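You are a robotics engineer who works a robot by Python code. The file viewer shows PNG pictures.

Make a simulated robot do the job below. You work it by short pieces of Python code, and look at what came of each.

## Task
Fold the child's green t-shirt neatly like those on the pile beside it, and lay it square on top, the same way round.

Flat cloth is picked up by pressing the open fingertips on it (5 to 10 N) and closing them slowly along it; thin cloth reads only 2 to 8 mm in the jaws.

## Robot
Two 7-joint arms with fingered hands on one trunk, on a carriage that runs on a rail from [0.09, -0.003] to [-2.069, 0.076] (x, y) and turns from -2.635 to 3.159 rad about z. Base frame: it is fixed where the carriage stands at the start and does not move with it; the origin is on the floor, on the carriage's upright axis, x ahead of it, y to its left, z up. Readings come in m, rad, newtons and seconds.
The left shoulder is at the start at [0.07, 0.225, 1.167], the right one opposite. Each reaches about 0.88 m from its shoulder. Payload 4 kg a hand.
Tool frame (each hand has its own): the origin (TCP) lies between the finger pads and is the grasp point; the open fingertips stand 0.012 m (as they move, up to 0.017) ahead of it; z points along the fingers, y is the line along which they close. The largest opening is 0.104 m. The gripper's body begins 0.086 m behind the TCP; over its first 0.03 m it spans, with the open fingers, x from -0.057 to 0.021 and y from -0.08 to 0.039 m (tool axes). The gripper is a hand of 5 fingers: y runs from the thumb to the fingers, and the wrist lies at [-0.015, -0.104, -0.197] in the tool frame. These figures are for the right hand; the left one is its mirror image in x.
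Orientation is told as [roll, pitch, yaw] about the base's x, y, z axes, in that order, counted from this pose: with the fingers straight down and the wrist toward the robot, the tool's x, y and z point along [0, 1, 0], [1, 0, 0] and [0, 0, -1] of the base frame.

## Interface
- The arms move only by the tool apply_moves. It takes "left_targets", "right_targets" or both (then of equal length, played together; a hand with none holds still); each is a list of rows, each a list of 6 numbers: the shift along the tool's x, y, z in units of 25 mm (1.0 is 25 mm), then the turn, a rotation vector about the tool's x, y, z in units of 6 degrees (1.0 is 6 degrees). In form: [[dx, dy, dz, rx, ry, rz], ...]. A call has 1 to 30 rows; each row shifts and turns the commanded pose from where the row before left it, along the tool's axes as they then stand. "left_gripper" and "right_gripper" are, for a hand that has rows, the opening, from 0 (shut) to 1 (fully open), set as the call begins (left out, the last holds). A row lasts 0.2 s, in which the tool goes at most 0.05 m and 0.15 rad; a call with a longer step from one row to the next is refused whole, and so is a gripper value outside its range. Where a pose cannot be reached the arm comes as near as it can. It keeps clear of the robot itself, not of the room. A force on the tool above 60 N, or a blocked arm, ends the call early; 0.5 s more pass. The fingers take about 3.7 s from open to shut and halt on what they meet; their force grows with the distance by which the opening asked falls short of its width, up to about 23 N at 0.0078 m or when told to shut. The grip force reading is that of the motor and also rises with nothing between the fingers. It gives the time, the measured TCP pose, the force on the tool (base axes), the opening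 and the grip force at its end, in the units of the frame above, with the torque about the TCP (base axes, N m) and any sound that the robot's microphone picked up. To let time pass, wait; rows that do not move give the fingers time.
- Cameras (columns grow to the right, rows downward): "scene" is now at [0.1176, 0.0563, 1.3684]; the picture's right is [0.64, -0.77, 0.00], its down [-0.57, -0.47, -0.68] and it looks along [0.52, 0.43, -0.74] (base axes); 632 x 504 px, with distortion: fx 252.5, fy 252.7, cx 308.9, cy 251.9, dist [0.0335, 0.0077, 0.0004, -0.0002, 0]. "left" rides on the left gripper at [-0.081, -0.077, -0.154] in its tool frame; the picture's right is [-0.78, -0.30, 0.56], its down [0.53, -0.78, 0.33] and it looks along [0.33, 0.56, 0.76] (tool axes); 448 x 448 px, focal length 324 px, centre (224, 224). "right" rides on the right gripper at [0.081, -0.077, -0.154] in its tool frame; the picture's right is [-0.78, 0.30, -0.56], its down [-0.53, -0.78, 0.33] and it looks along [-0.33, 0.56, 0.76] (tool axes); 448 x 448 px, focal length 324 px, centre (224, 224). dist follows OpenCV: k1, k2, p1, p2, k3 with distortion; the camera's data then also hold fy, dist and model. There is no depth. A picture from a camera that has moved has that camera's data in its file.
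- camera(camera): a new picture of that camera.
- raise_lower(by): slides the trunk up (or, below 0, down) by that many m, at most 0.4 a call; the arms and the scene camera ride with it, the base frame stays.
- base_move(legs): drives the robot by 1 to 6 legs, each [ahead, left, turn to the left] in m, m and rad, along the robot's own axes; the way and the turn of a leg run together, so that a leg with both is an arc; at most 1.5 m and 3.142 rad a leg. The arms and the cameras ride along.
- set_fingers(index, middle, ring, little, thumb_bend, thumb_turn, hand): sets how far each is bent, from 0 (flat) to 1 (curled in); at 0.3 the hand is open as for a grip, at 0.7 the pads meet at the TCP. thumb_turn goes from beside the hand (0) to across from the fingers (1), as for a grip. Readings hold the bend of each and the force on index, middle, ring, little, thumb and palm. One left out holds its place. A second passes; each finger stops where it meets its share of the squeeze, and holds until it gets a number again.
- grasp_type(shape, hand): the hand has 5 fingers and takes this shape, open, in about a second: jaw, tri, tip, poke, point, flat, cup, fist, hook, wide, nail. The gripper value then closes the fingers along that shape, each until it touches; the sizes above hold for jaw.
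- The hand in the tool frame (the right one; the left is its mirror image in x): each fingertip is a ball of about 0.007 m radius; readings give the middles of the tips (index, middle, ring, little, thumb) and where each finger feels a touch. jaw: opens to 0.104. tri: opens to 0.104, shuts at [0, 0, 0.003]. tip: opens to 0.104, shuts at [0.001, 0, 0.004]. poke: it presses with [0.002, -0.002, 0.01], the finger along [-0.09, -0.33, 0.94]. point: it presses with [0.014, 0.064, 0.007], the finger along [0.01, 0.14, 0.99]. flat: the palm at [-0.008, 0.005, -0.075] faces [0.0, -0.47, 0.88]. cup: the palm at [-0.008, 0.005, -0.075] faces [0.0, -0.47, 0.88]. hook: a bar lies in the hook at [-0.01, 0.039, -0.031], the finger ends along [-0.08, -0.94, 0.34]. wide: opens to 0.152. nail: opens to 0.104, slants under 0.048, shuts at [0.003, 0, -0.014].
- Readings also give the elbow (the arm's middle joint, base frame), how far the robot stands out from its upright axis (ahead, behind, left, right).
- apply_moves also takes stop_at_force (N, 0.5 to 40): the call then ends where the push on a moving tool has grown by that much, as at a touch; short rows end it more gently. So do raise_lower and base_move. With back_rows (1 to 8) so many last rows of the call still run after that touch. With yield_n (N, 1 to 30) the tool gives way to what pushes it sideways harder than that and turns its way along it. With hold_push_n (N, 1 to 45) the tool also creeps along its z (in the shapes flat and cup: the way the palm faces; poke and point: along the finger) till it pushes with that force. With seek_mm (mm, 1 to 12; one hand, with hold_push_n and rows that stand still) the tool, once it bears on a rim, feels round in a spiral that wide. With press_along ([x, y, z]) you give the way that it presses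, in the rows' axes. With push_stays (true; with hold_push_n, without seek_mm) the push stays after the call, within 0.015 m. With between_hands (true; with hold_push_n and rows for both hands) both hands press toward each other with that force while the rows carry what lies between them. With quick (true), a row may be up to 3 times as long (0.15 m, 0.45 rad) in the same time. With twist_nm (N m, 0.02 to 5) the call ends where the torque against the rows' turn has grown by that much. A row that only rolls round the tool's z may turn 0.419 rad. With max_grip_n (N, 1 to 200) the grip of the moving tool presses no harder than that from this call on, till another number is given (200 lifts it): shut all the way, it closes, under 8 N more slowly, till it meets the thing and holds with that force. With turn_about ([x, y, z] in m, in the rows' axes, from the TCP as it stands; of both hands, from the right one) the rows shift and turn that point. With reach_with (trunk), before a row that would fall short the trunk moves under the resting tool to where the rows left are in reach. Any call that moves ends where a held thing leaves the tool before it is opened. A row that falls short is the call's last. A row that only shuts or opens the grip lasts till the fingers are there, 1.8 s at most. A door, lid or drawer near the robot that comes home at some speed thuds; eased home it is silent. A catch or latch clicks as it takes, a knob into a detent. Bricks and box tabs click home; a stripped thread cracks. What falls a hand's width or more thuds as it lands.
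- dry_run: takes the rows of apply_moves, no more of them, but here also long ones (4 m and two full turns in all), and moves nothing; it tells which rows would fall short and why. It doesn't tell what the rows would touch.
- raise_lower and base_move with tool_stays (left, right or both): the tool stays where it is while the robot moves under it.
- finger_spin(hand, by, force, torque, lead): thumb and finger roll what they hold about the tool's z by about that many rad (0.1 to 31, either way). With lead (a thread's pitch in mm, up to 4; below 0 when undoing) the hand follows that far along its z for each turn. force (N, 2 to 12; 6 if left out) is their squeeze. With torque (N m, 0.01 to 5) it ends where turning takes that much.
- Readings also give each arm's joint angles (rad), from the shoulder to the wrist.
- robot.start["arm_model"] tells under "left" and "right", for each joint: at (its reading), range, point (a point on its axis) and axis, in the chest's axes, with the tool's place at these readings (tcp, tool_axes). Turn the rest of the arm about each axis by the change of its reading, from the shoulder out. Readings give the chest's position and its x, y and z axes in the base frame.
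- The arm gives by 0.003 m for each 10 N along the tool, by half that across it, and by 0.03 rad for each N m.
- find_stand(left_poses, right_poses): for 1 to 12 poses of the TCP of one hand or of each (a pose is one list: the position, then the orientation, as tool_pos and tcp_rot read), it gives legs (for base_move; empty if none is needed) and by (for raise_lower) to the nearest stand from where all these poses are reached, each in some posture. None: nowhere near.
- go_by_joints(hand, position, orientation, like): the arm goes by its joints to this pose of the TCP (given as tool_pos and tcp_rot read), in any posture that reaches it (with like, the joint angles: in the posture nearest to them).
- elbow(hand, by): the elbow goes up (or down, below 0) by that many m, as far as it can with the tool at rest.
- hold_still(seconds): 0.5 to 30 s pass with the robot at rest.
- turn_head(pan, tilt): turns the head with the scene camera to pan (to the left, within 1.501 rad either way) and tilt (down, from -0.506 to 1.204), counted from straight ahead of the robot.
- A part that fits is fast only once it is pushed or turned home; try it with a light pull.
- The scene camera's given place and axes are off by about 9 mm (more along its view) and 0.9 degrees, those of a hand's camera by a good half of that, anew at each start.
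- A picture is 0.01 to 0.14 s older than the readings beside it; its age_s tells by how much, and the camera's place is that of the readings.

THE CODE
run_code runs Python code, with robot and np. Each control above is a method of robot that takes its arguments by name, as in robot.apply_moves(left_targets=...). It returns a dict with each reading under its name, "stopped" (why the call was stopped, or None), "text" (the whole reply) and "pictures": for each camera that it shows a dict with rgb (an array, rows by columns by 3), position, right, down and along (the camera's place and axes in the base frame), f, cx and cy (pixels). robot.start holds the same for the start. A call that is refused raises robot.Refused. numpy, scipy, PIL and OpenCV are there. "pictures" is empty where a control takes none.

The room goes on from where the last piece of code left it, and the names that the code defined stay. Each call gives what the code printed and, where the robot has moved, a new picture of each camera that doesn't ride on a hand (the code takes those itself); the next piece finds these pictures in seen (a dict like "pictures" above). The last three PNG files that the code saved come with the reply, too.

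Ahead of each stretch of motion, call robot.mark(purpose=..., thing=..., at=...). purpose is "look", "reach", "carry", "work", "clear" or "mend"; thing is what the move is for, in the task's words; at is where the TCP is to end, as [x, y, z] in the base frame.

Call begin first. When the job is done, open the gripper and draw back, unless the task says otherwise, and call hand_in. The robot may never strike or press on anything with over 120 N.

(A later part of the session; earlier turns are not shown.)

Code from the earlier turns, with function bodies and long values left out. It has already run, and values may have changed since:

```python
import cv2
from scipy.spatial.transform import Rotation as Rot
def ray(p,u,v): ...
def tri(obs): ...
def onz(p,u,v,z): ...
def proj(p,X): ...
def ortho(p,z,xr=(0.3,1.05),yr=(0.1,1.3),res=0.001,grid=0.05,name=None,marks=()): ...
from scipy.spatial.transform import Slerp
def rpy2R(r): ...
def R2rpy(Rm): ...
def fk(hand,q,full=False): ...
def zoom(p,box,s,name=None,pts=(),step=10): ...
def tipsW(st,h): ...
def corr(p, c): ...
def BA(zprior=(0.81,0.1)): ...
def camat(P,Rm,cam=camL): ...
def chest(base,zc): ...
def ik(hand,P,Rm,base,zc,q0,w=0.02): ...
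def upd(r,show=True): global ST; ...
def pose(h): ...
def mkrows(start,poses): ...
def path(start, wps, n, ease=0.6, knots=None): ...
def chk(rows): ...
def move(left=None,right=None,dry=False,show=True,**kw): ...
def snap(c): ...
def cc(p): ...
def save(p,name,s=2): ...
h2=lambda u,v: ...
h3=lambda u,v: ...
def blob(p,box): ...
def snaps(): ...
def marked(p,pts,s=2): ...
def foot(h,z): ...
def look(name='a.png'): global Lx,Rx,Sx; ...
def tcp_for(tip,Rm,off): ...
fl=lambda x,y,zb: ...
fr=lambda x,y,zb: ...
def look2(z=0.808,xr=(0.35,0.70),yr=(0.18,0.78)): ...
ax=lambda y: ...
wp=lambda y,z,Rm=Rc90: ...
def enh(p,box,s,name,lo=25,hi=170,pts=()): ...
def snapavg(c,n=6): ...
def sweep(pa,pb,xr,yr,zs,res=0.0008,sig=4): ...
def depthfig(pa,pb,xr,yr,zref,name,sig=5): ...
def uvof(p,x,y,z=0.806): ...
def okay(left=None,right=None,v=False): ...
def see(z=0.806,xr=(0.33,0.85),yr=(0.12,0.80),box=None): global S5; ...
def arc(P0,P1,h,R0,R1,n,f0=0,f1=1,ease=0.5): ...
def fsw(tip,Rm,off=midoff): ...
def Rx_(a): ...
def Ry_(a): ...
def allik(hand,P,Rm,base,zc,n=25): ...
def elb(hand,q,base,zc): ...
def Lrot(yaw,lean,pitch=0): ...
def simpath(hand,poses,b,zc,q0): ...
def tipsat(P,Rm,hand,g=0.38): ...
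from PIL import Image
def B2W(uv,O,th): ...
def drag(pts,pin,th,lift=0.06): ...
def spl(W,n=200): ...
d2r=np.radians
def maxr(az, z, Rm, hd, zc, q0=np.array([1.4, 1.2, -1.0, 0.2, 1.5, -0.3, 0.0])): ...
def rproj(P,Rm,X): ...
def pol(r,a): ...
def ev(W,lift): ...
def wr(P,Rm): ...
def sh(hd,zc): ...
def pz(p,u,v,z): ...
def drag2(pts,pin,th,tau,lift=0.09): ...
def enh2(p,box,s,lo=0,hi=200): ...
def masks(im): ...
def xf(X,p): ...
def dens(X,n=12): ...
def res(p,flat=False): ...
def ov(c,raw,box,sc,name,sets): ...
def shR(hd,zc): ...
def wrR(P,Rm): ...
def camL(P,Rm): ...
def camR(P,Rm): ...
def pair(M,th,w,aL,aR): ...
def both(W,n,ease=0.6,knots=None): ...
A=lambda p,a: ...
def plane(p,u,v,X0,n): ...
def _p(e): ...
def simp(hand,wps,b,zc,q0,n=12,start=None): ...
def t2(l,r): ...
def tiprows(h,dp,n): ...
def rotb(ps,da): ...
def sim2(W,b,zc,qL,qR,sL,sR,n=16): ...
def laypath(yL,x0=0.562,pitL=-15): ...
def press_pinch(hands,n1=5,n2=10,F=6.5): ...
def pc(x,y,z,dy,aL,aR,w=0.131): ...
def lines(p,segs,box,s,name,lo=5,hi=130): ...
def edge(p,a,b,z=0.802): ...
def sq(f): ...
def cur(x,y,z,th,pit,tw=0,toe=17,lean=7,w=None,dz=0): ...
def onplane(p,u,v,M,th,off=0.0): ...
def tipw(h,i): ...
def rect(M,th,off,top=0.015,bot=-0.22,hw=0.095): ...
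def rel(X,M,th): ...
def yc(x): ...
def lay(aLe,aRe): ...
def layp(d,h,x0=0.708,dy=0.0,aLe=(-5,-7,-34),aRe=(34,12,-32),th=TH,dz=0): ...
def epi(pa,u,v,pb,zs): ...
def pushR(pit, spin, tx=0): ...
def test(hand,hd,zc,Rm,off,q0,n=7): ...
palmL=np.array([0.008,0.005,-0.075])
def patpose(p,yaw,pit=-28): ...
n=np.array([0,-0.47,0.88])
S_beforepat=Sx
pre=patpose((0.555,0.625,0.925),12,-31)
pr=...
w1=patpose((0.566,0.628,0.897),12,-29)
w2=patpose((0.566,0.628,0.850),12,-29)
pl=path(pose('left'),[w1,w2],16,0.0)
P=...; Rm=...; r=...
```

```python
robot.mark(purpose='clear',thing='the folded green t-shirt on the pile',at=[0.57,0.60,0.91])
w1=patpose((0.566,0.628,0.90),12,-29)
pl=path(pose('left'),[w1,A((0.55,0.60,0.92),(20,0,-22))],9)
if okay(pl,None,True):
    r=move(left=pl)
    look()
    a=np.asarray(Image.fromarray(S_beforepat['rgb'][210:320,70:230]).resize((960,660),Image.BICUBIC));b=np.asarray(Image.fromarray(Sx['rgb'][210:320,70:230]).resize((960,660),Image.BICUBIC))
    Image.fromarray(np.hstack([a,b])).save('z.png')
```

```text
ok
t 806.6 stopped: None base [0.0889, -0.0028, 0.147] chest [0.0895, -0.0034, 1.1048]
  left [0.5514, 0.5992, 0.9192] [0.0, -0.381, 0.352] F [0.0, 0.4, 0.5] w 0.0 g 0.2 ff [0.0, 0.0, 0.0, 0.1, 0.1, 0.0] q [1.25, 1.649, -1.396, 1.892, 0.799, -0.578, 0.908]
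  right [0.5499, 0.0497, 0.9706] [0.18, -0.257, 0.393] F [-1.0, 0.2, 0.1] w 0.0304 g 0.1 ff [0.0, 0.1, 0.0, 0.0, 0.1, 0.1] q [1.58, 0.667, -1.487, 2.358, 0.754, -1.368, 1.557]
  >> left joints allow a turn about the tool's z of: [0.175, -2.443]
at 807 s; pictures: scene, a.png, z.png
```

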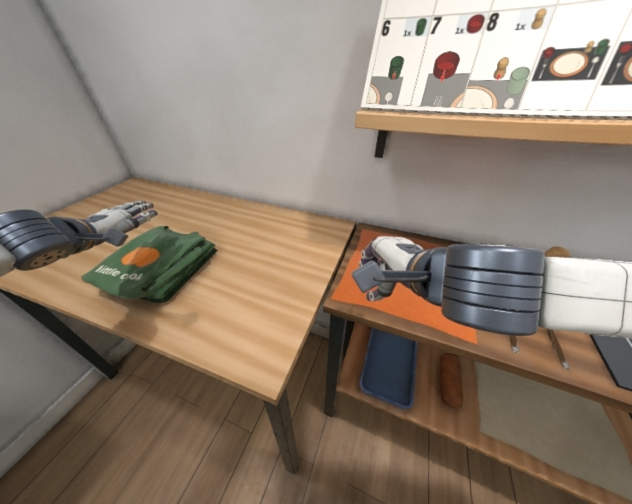

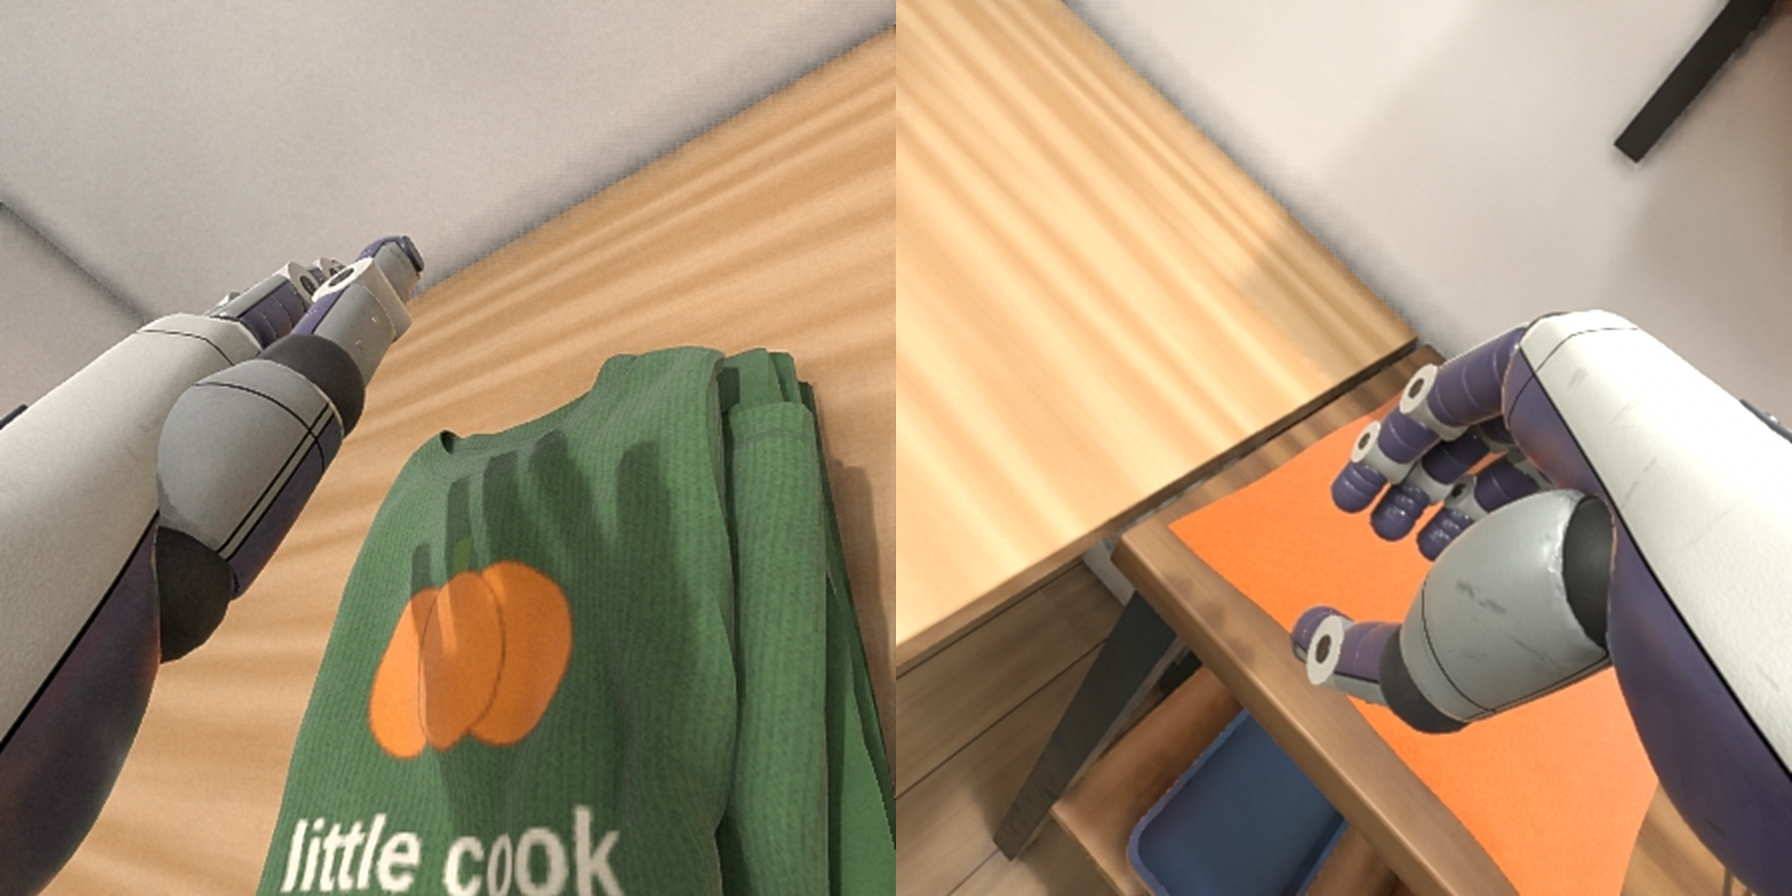

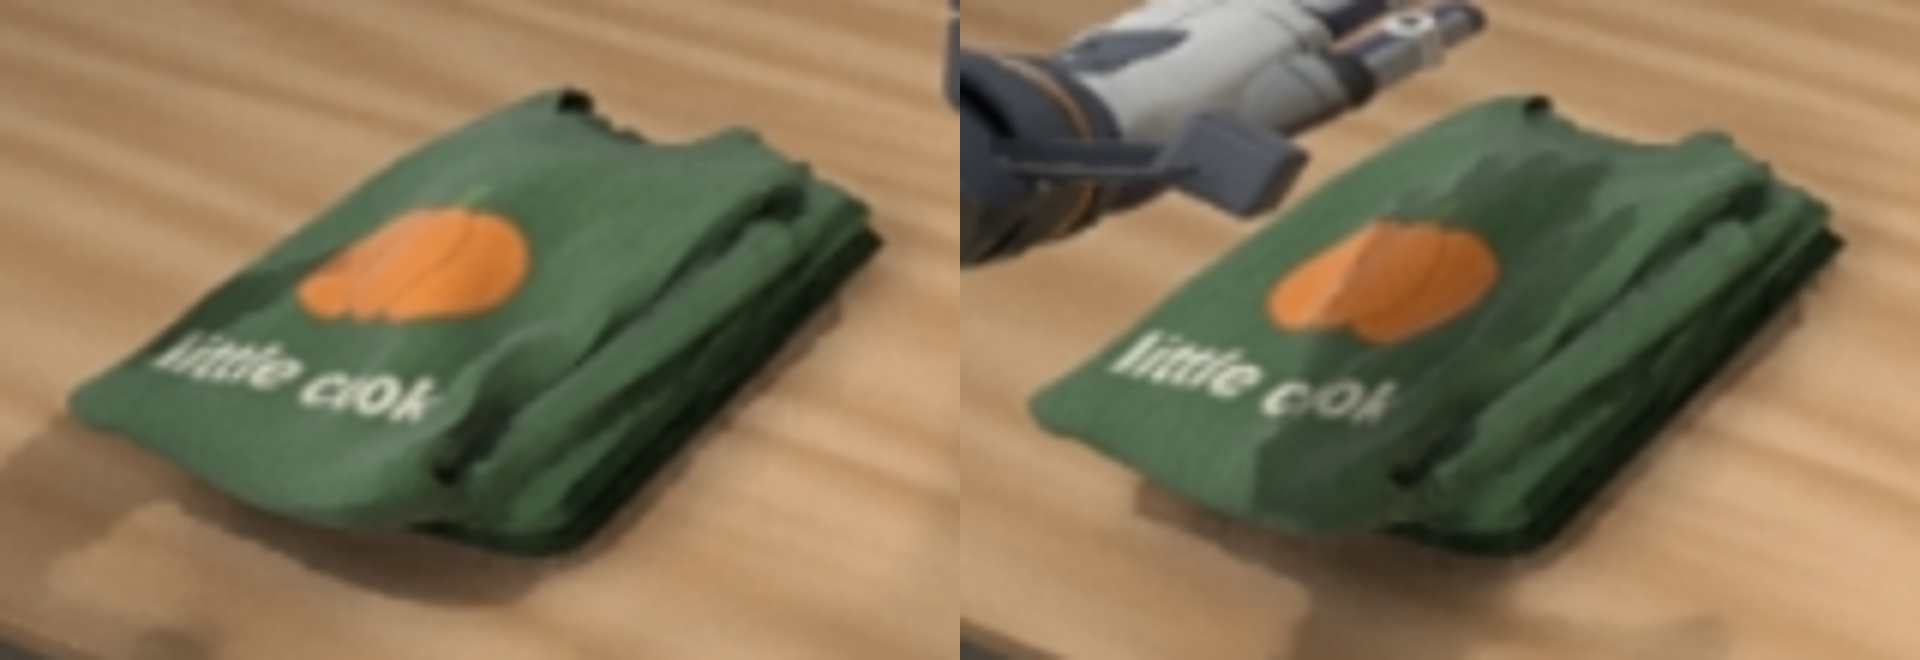

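```python
RP_=Rot.from_rotvec([0,0,d2r(0.8)]).as_matrix()@pushR(48,90,0)
print(np.round(RP_,3))
robot.mark(purpose='reach',thing='the pile of t-shirts',at=[0.573,0.495,0.814])
pre=(np.array([0.571,0.468,0.875]),RP_)
mid=(np.array([0.562,0.52,0.915]),Slerp([0,1],Rot.from_matrix([pose('left')[1],RP_]))(0.6).as_matrix())
pl=path(pose('left'),[mid,pre],12)
print(chk(mkrows(pose('left'),pl)))
full=pl+path(pre,[(np.array([0.573,0.495,0.814]),RP_)],3)+path((np.array([0.573,0.495,0.814]),RP_),[(np.array([0.615,0.853,0.814]),RP_)],14,0.0)
if okay(full,None,True):
    r=move(left=pl)
    r=robot.grasp_type(shape='tip',hand='left');upd(r,False);print(r['left_fingertips'],r['left_bend'])
    look()
```

```text
[[-0.009  1.    -0.01 ]
 [ 0.669  0.014  0.743]
 [ 0.743  0.    -0.669]]
(np.float64(0.0158), np.float64(0.102))
    ok
t 809.5 stopped: None base [0.0889, -0.0028, 0.147] chest [0.0895, -0.0032, 1.1056]
  left [0.5705, 0.4687, 0.8743] [0.843, -0.005, 0.012] F [0.0, 0.4, 0.2] w 0.0 g 0.1 ff [0.0, 0.0, 0.0, 0.0, 0.0, 0.0] q [1.288, 1.129, -1.531, 2.087, 0.346, -1.536, 0.625]
  right [0.5499, 0.05, 0.9706] [0.178, -0.257, 0.394] F [-1.2, 0.3, 0.1] w 0.0304 g 0.0 ff [0.0, 0.0, 0.0, 0.0, 0.0, 0.0] q [1.58, 0.667, -1.489, 2.36, 0.752, -1.368, 1.557]
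  >> left joints allow a turn about the tool's z of: [3.84, -0.698]
[[-0.0002, 0.0585, 0.0025], [0.009, -0.0031, -0.041], [0.0251, -0.0067, -0.05], [0.0368, -0.0078, -0.0561], [-0.0108, -0.0511, 0.0042]] [0.31, 0.9, 0.92, 0.93, 0.32, 0.91]
at 812 s; pictures: scene, a.png
```

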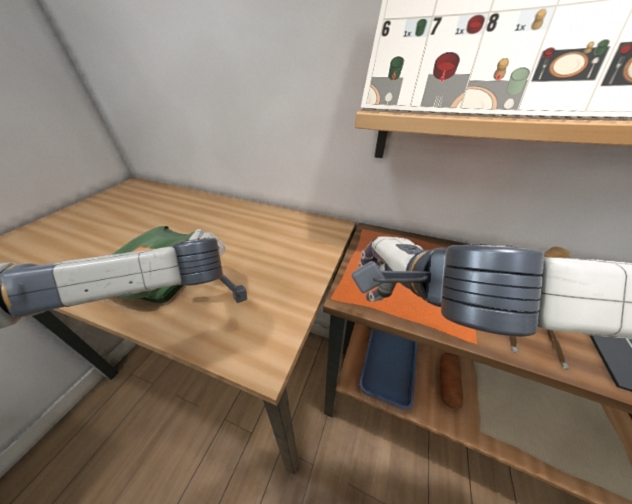

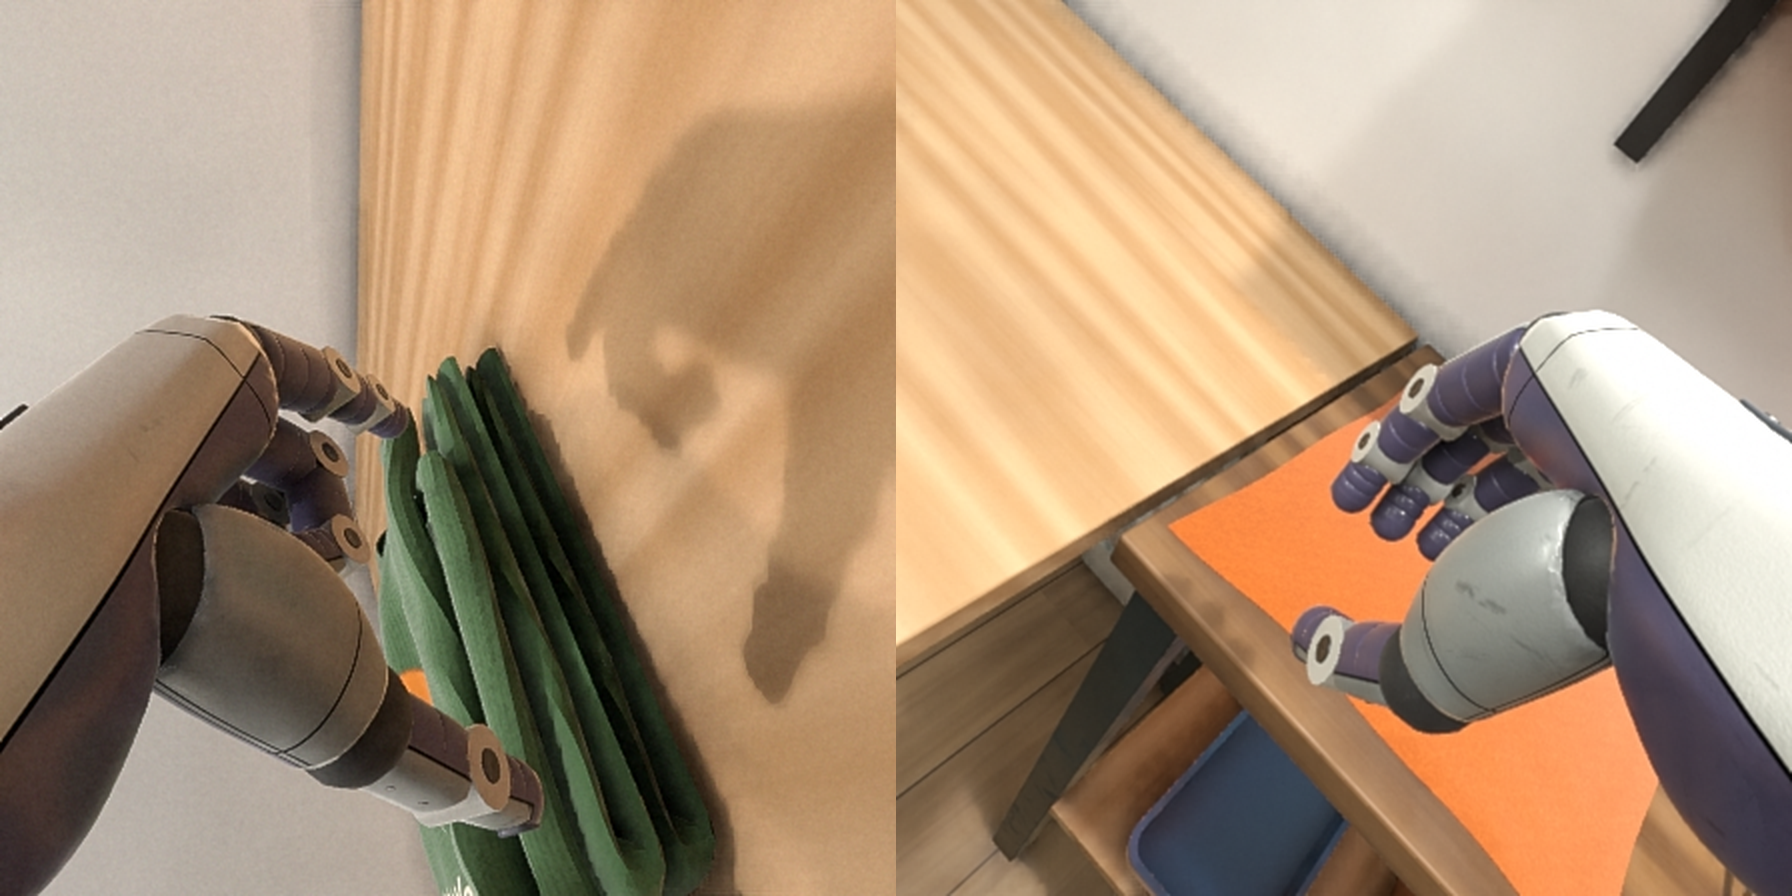

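```python
edge(Lx,(712,835),(502,350),0.803)
Lstart=Lx
Image.fromarray(np.rot90(enh(Lx,(170,150,400,448),4,None),-1) if False else np.rot90(cv2.resize((np.clip((Lx['rgb'].astype(float)-5)/150,0,1)*255).astype(np.uint8)[150:448,170:400],None,fx=5,fy=5,interpolation=cv2.INTER_CUBIC),-1)).save('z.png')
T0=np.array([0.573,0.497,0.8145])
pl=path(pose('left'),[(np.array([0.572,0.484,0.83]),RP_),(T0,RP_)],7)
r=move(left=pl,left_gripper=0.85)
P,Rm=pose('left');print(r['left_fingertips'],r['left_bend']);print(np.round([P+Rm@np.array(t) for t in r['left_fingertips']],4))
look()
```

```text
[0.487 0.531] [0.697 0.518] heading -3.5
t 815.3 stopped: None base [0.0889, -0.0028, 0.147] chest [0.0896, -0.0032, 1.1056]
  left [0.5729, 0.4966, 0.8146] [0.838, 0.002, 0.012] F [-0.1, 0.2, 0.2] w 0.0888 g 0.0 ff [0.0, 0.0, 0.0, 0.1, 0.0, 0.0] q [1.178, 1.14, -1.566, 1.977, 0.244, -1.391, 0.684]
  right [0.5499, 0.0499, 0.9705] [0.178, -0.257, 0.393] F [-1.1, 0.4, 0.1] w 0.0304 g 0.1 ff [0.0, 0.0, 0.0, 0.0, 0.0, 0.0] q [1.58, 0.667, -1.489, 2.36, 0.752, -1.368, 1.557]
  >> left joints allow a turn about the tool's z of: [3.84, -1.047]
[[-0.0008, 0.0504, 0.0047], [0.0094, -0.0038, -0.0463], [0.0251, -0.0072, -0.0549], [0.0359, -0.0077, -0.062], [0.0007, -0.0519, 0.0023]] [0.35, 0.93, 0.95, 0.96, 0.36, 0.98]
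[[0.6233 0.5002 0.8108]
 [0.5695 0.4684 0.8526]
 [0.5661 0.4725 0.87  ]
 [0.5656 0.4744 0.8828]
 [0.521  0.4982 0.8137]]
at 815 s; pictures: scene, z.png, a.png
```

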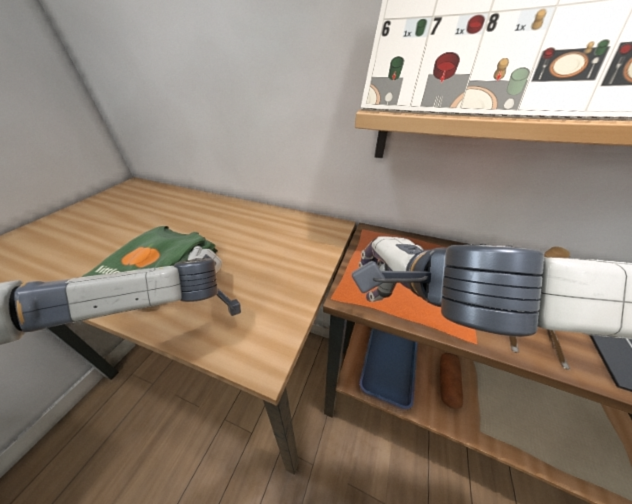

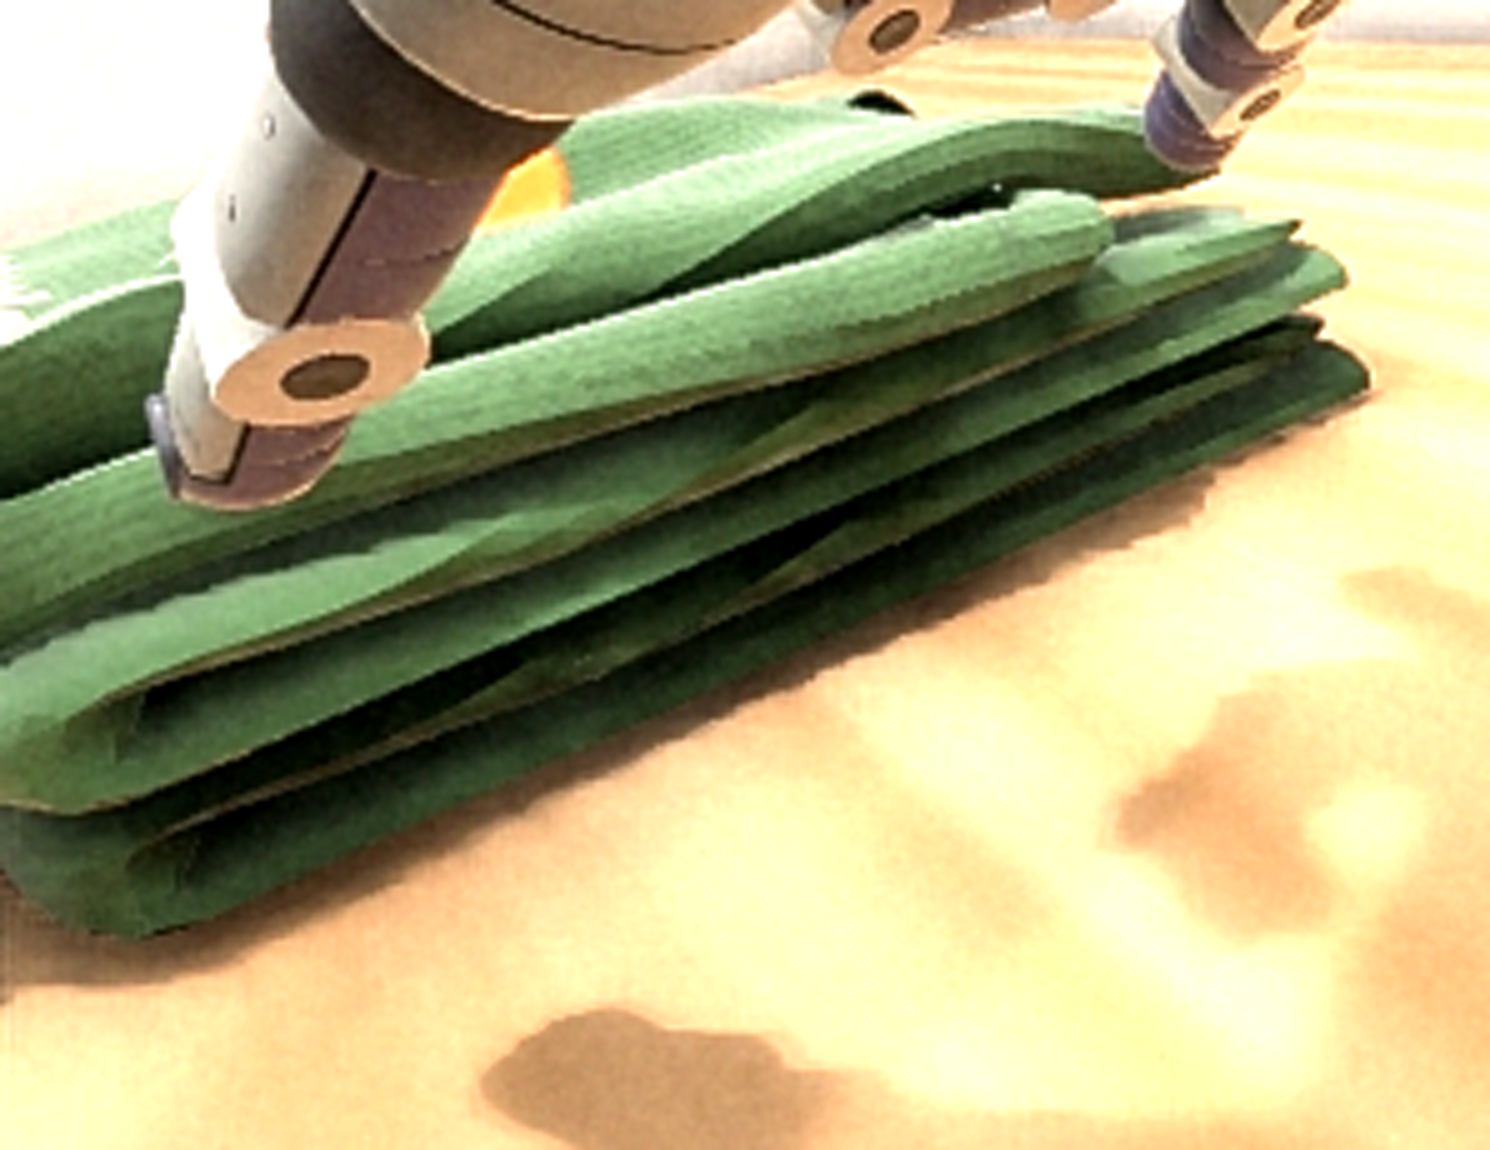

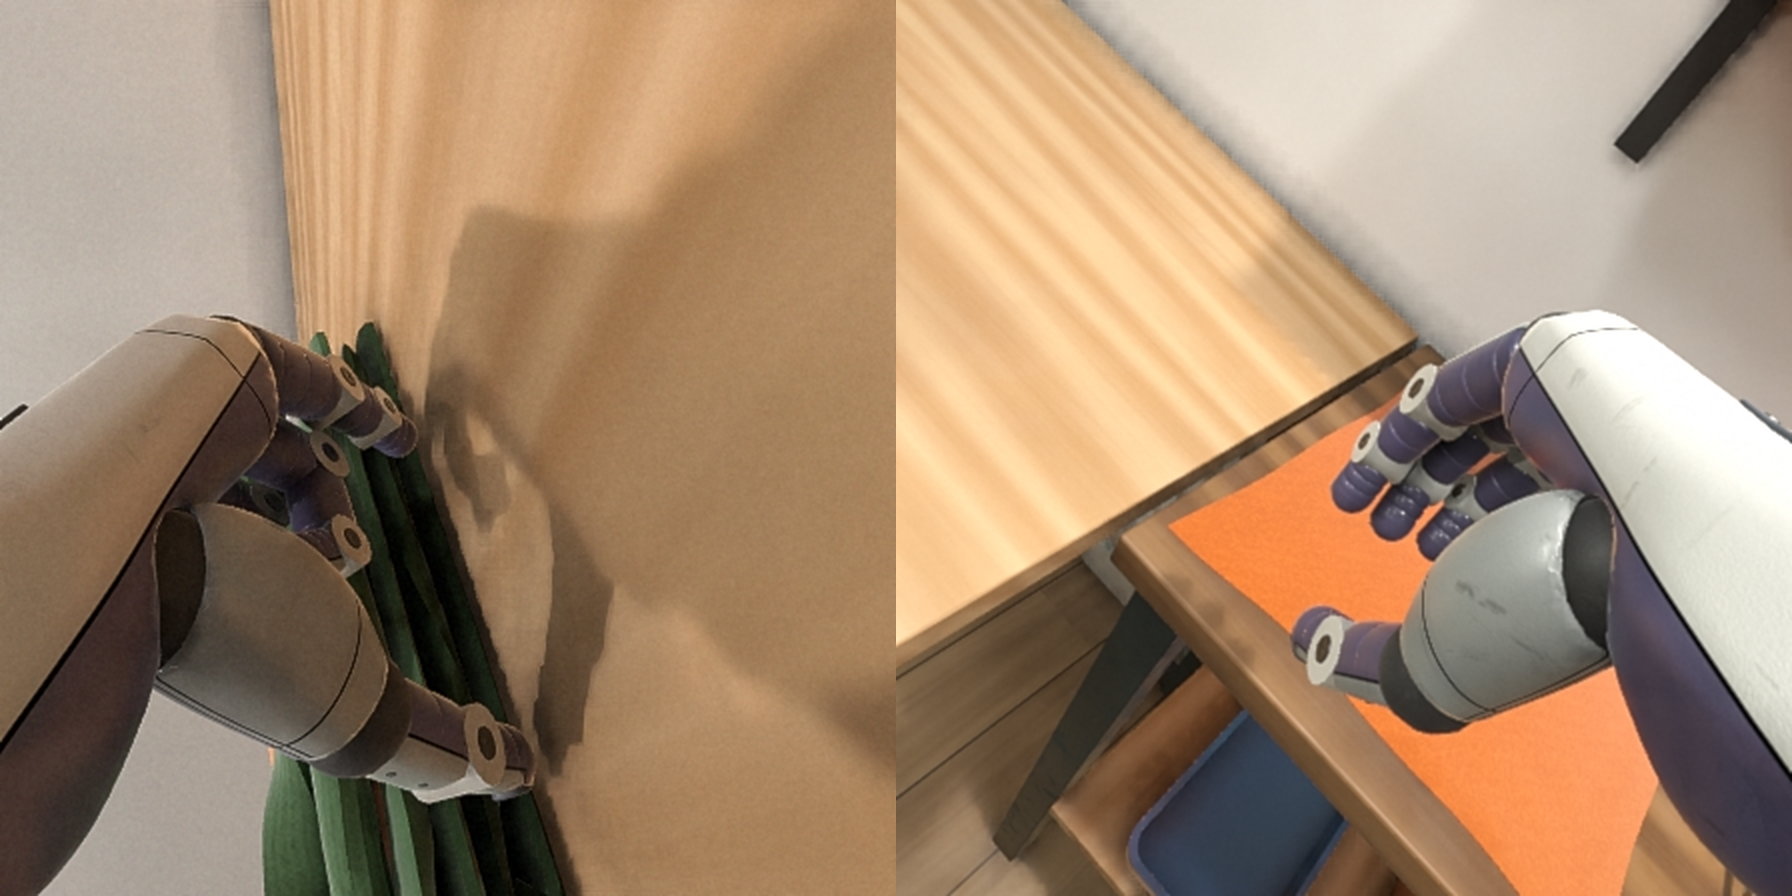

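```python
robot.mark(purpose='carry',thing='the pile of t-shirts back to its place',at=[0.614,0.849,0.814])
Tc=np.array([0.573,0.513,0.8142]);T1=np.array([0.614,0.849,0.8142])
Tm=Tc+(T1-Tc)*0.27
pl=path(pose('left'),[(Tc,RP_),(Tm,RP_)],14,0.6)
r=move(left=pl)
P,Rm=pose('left');print(np.round([P+Rm@np.array(t) for t in r['left_fingertips']],4))
Lprev=Lx
look()
Image.fromarray(Sx['rgb'][170:320,30:240]).resize((1260,900),Image.BICUBIC).save('z.png')
```

```text
t 818.6 stopped: None base [0.0889, -0.0028, 0.147] chest [0.0896, -0.0033, 1.105]
  left [0.5841, 0.6041, 0.8144] [0.836, 0.002, 0.019] F [-0.2, -0.2, 0.2] w 0.0918 g 0.0 ff [0.1, 0.0, 0.0, 0.1, 0.5, 0.0] q [1.213, 1.255, -1.576, 1.756, 0.304, -1.079, 0.576]
  right [0.55, 0.0498, 0.9705] [0.18, -0.257, 0.393] F [-1.3, 0.4, -0.1] w 0.0304 g 0.1 ff [0.0, 0.0, 0.0, 0.0, 0.0, 0.1] q [1.58, 0.667, -1.487, 2.36, 0.754, -1.368, 1.557]
  >> left joints allow a turn about the tool's z of: [3.491, -3.316]
[[0.6356 0.6082 0.8123]
 [0.5809 0.576  0.8524]
 [0.5775 0.5801 0.8698]
 [0.577  0.582  0.8826]
 [0.5322 0.6053 0.8135]]
at 819 s; pictures: scene, a.png, z.png
```

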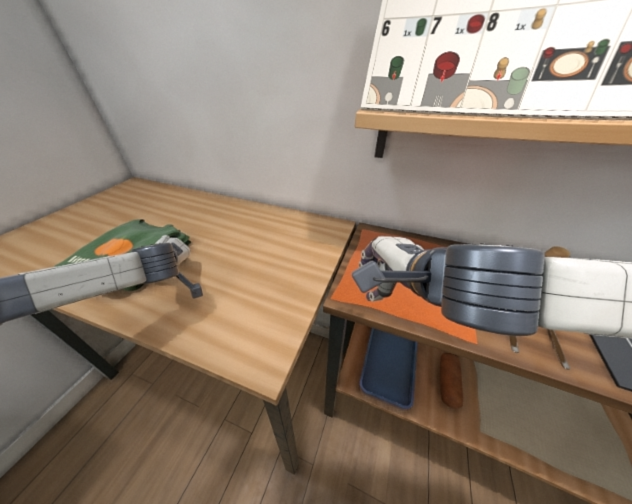

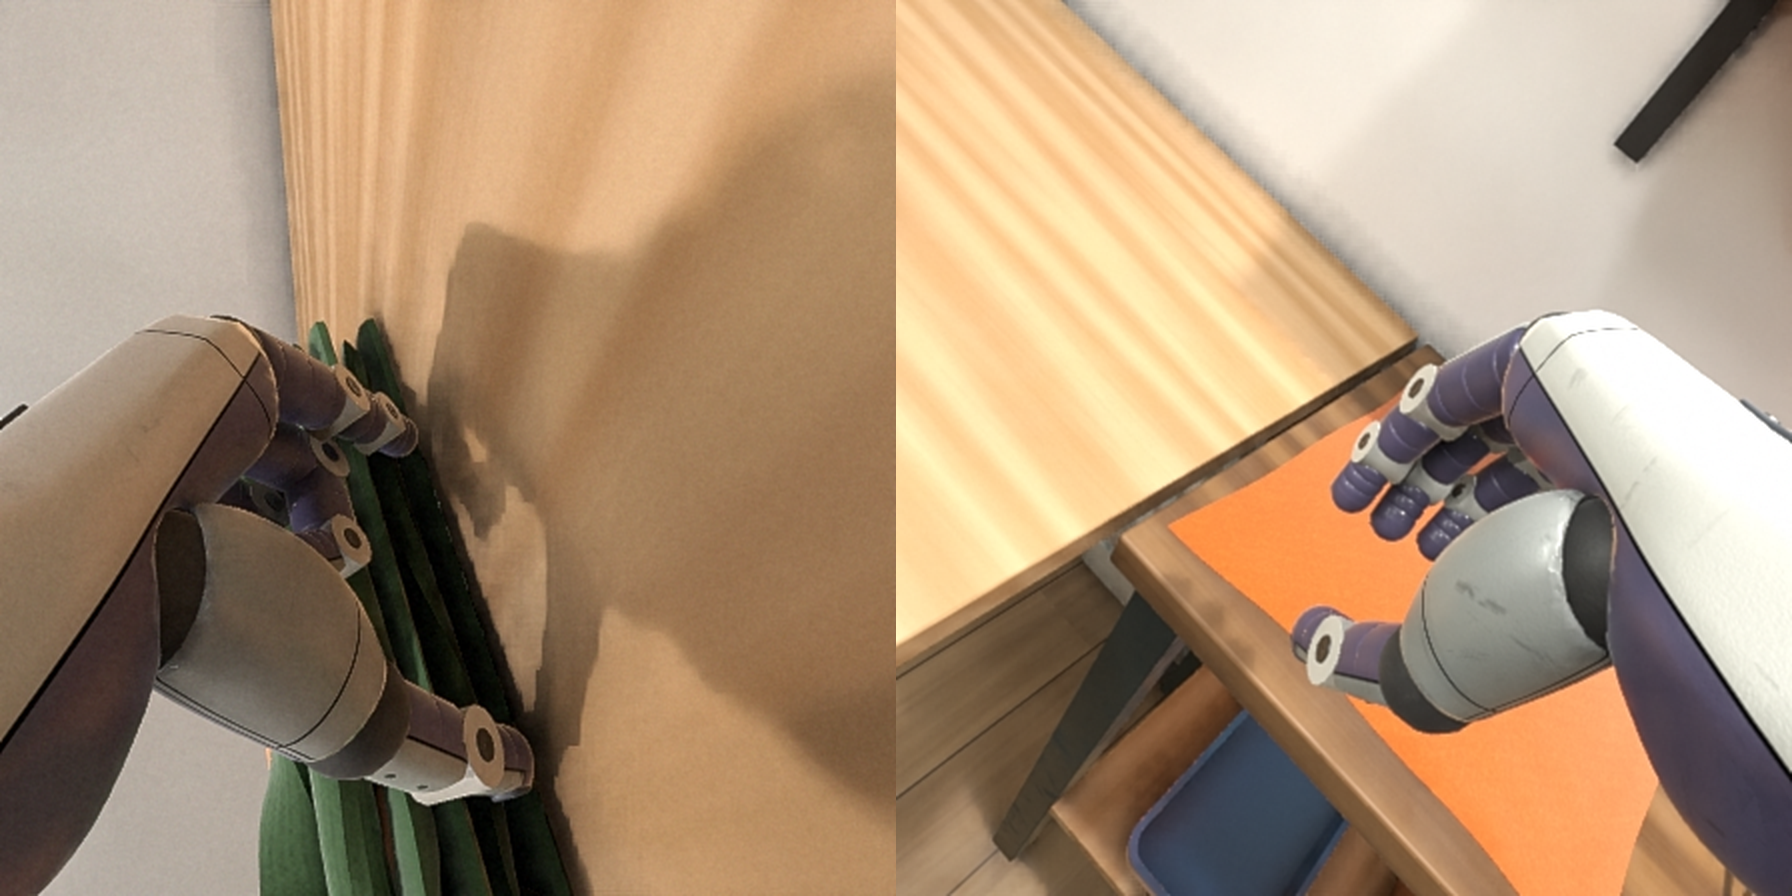

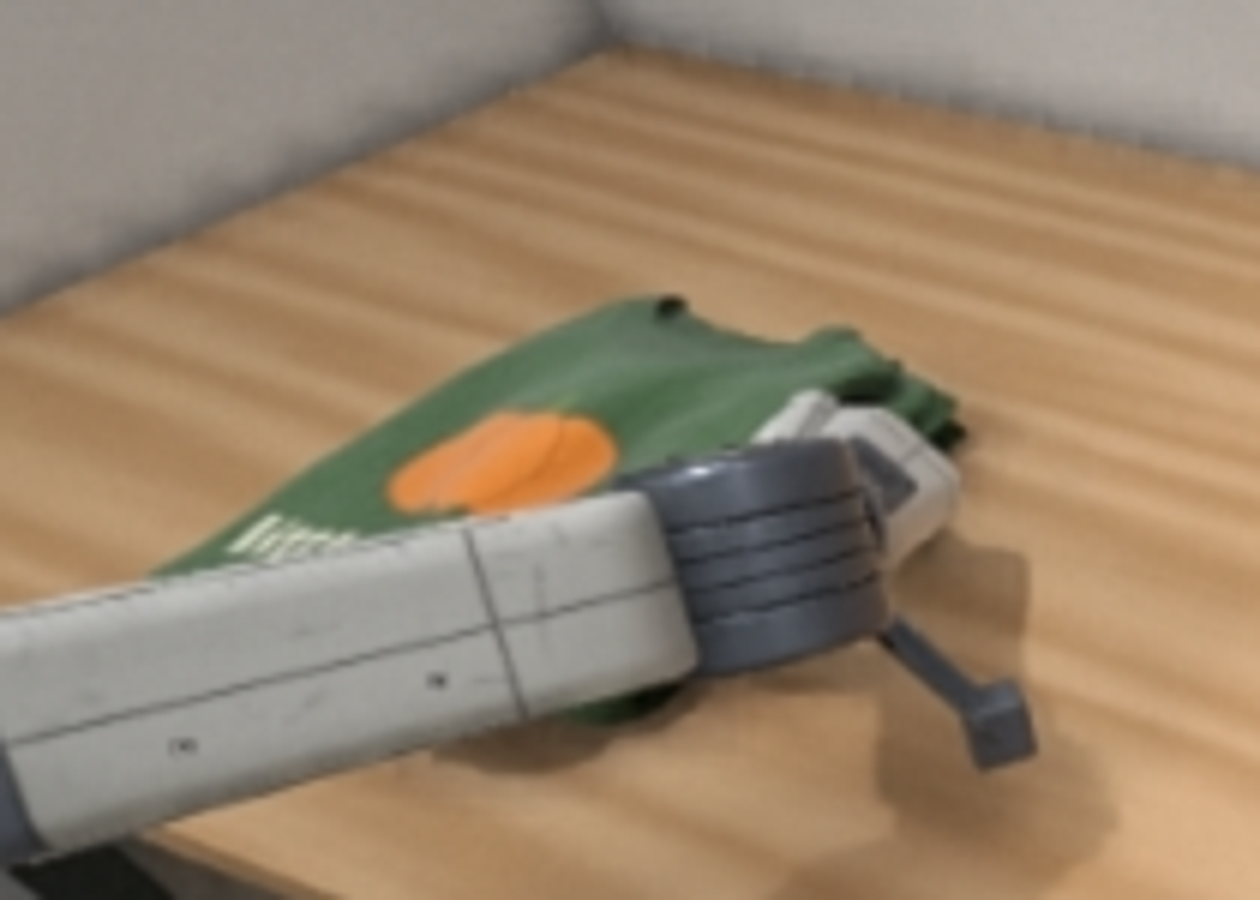

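```python
def up(p,box,s=4,hi=110): return cv2.resize((np.clip((p['rgb'].astype(float)-3)/hi,0,1)*255).astype(np.uint8)[box[1]:box[3],box[0]:box[2]],None,fx=s,fy=s,interpolation=cv2.INTER_CUBIC)
box=(120,148,320,448)
Image.fromarray(np.hstack([up(Lprev,box),up(Lx,box)])).save('z.png')
for z in(0.801,0.803):
    edge(Lprev,(563,893),(376,324),z);edge(Lx,(574,893),(376,320),z)
# far corner and near corner of lowest by triangulation from two stands
print(tri([(Lstart,502/2,350/2),(Lprev,376/2,324/2)]))
print(tri([(Lstart,452/2,357/2),(Lprev,320/2,332/2)]))
```

```text
[0.489 0.544] [0.715 0.534] heading -2.6
[0.5   0.639] [0.725 0.64 ] heading 0.3
[0.49  0.536] [0.707 0.527] heading -2.6
[0.5   0.631] [0.718 0.632] heading 0.3
(array([0.6885, 0.5088, 0.8079]), [np.float64(0.00010567390110076816), np.float64(0.0001056739011008221)])
(array([0.6945, 0.5152, 0.8297]), [np.float64(0.0002083766267269293), np.float64(0.00020837662672698403)])
at 819 s; pictures: z.png
```

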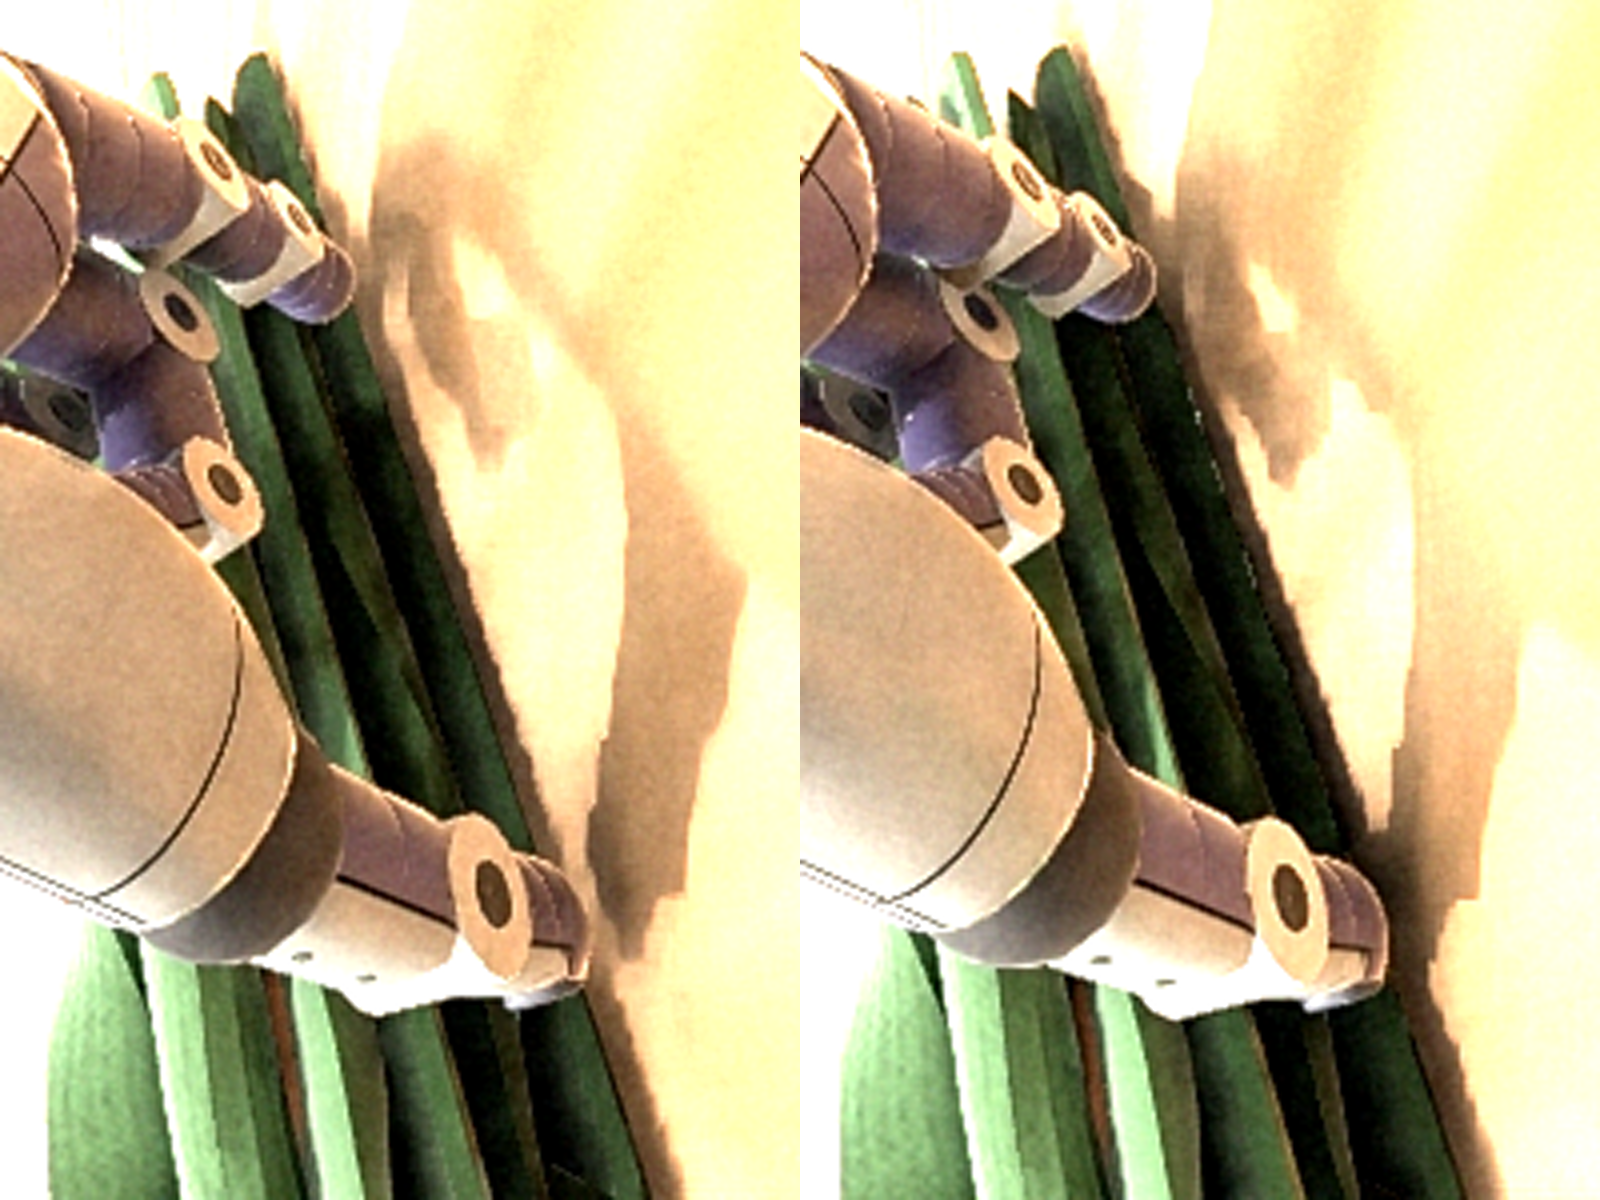

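```python
T1=np.array([0.613,0.844,0.8142])
robot.mark(purpose='carry',thing='the pile of t-shirts back to its place',at=T1.tolist())
pl=path(pose('left'),[(T1,RP_)],24,0.6)
if okay(pl,None,True):
    r=move(left=pl)
    P,Rm=pose('left');print(np.round([P+Rm@np.array(t) for t in r['left_fingertips']],4))
    Lprev=Lx
    look()
    Image.fromarray(np.hstack([up(Lprev,box),up(Lx,box)])).save('z.png')
```

```text
ok
t 824.0 stopped: None base [0.0889, -0.0028, 0.147] chest [0.0896, -0.0032, 1.1055]
  left [0.6126, 0.844, 0.8139] [0.836, 0.002, 0.01] F [-0.1, -0.7, 0.2] w 0.0915 g 0.1 ff [0.4, 0.0, 0.2, 0.0, 0.6, 0.1] q [1.279, 1.073, -1.628, 0.737, 0.977, -0.361, -0.216]
  right [0.5499, 0.05, 0.9706] [0.178, -0.257, 0.394] F [-1.3, 0.5, 0.2] w 0.0304 g 0.1 ff [0.0, 0.0, 0.0, 0.1, 0.0, 0.0] q [1.58, 0.667, -1.489, 2.36, 0.752, -1.368, 1.557]
  >> left joints allow a turn about the tool's z of: [0.0, 0.0]
[[0.6712 0.8466 0.813 ]
 [0.6092 0.8159 0.8519]
 [0.6058 0.819  0.87  ]
 [0.6044 0.8221 0.8827]
 [0.5521 0.844  0.8128]]
at 824 s; pictures: scene, a.png, z.png
```

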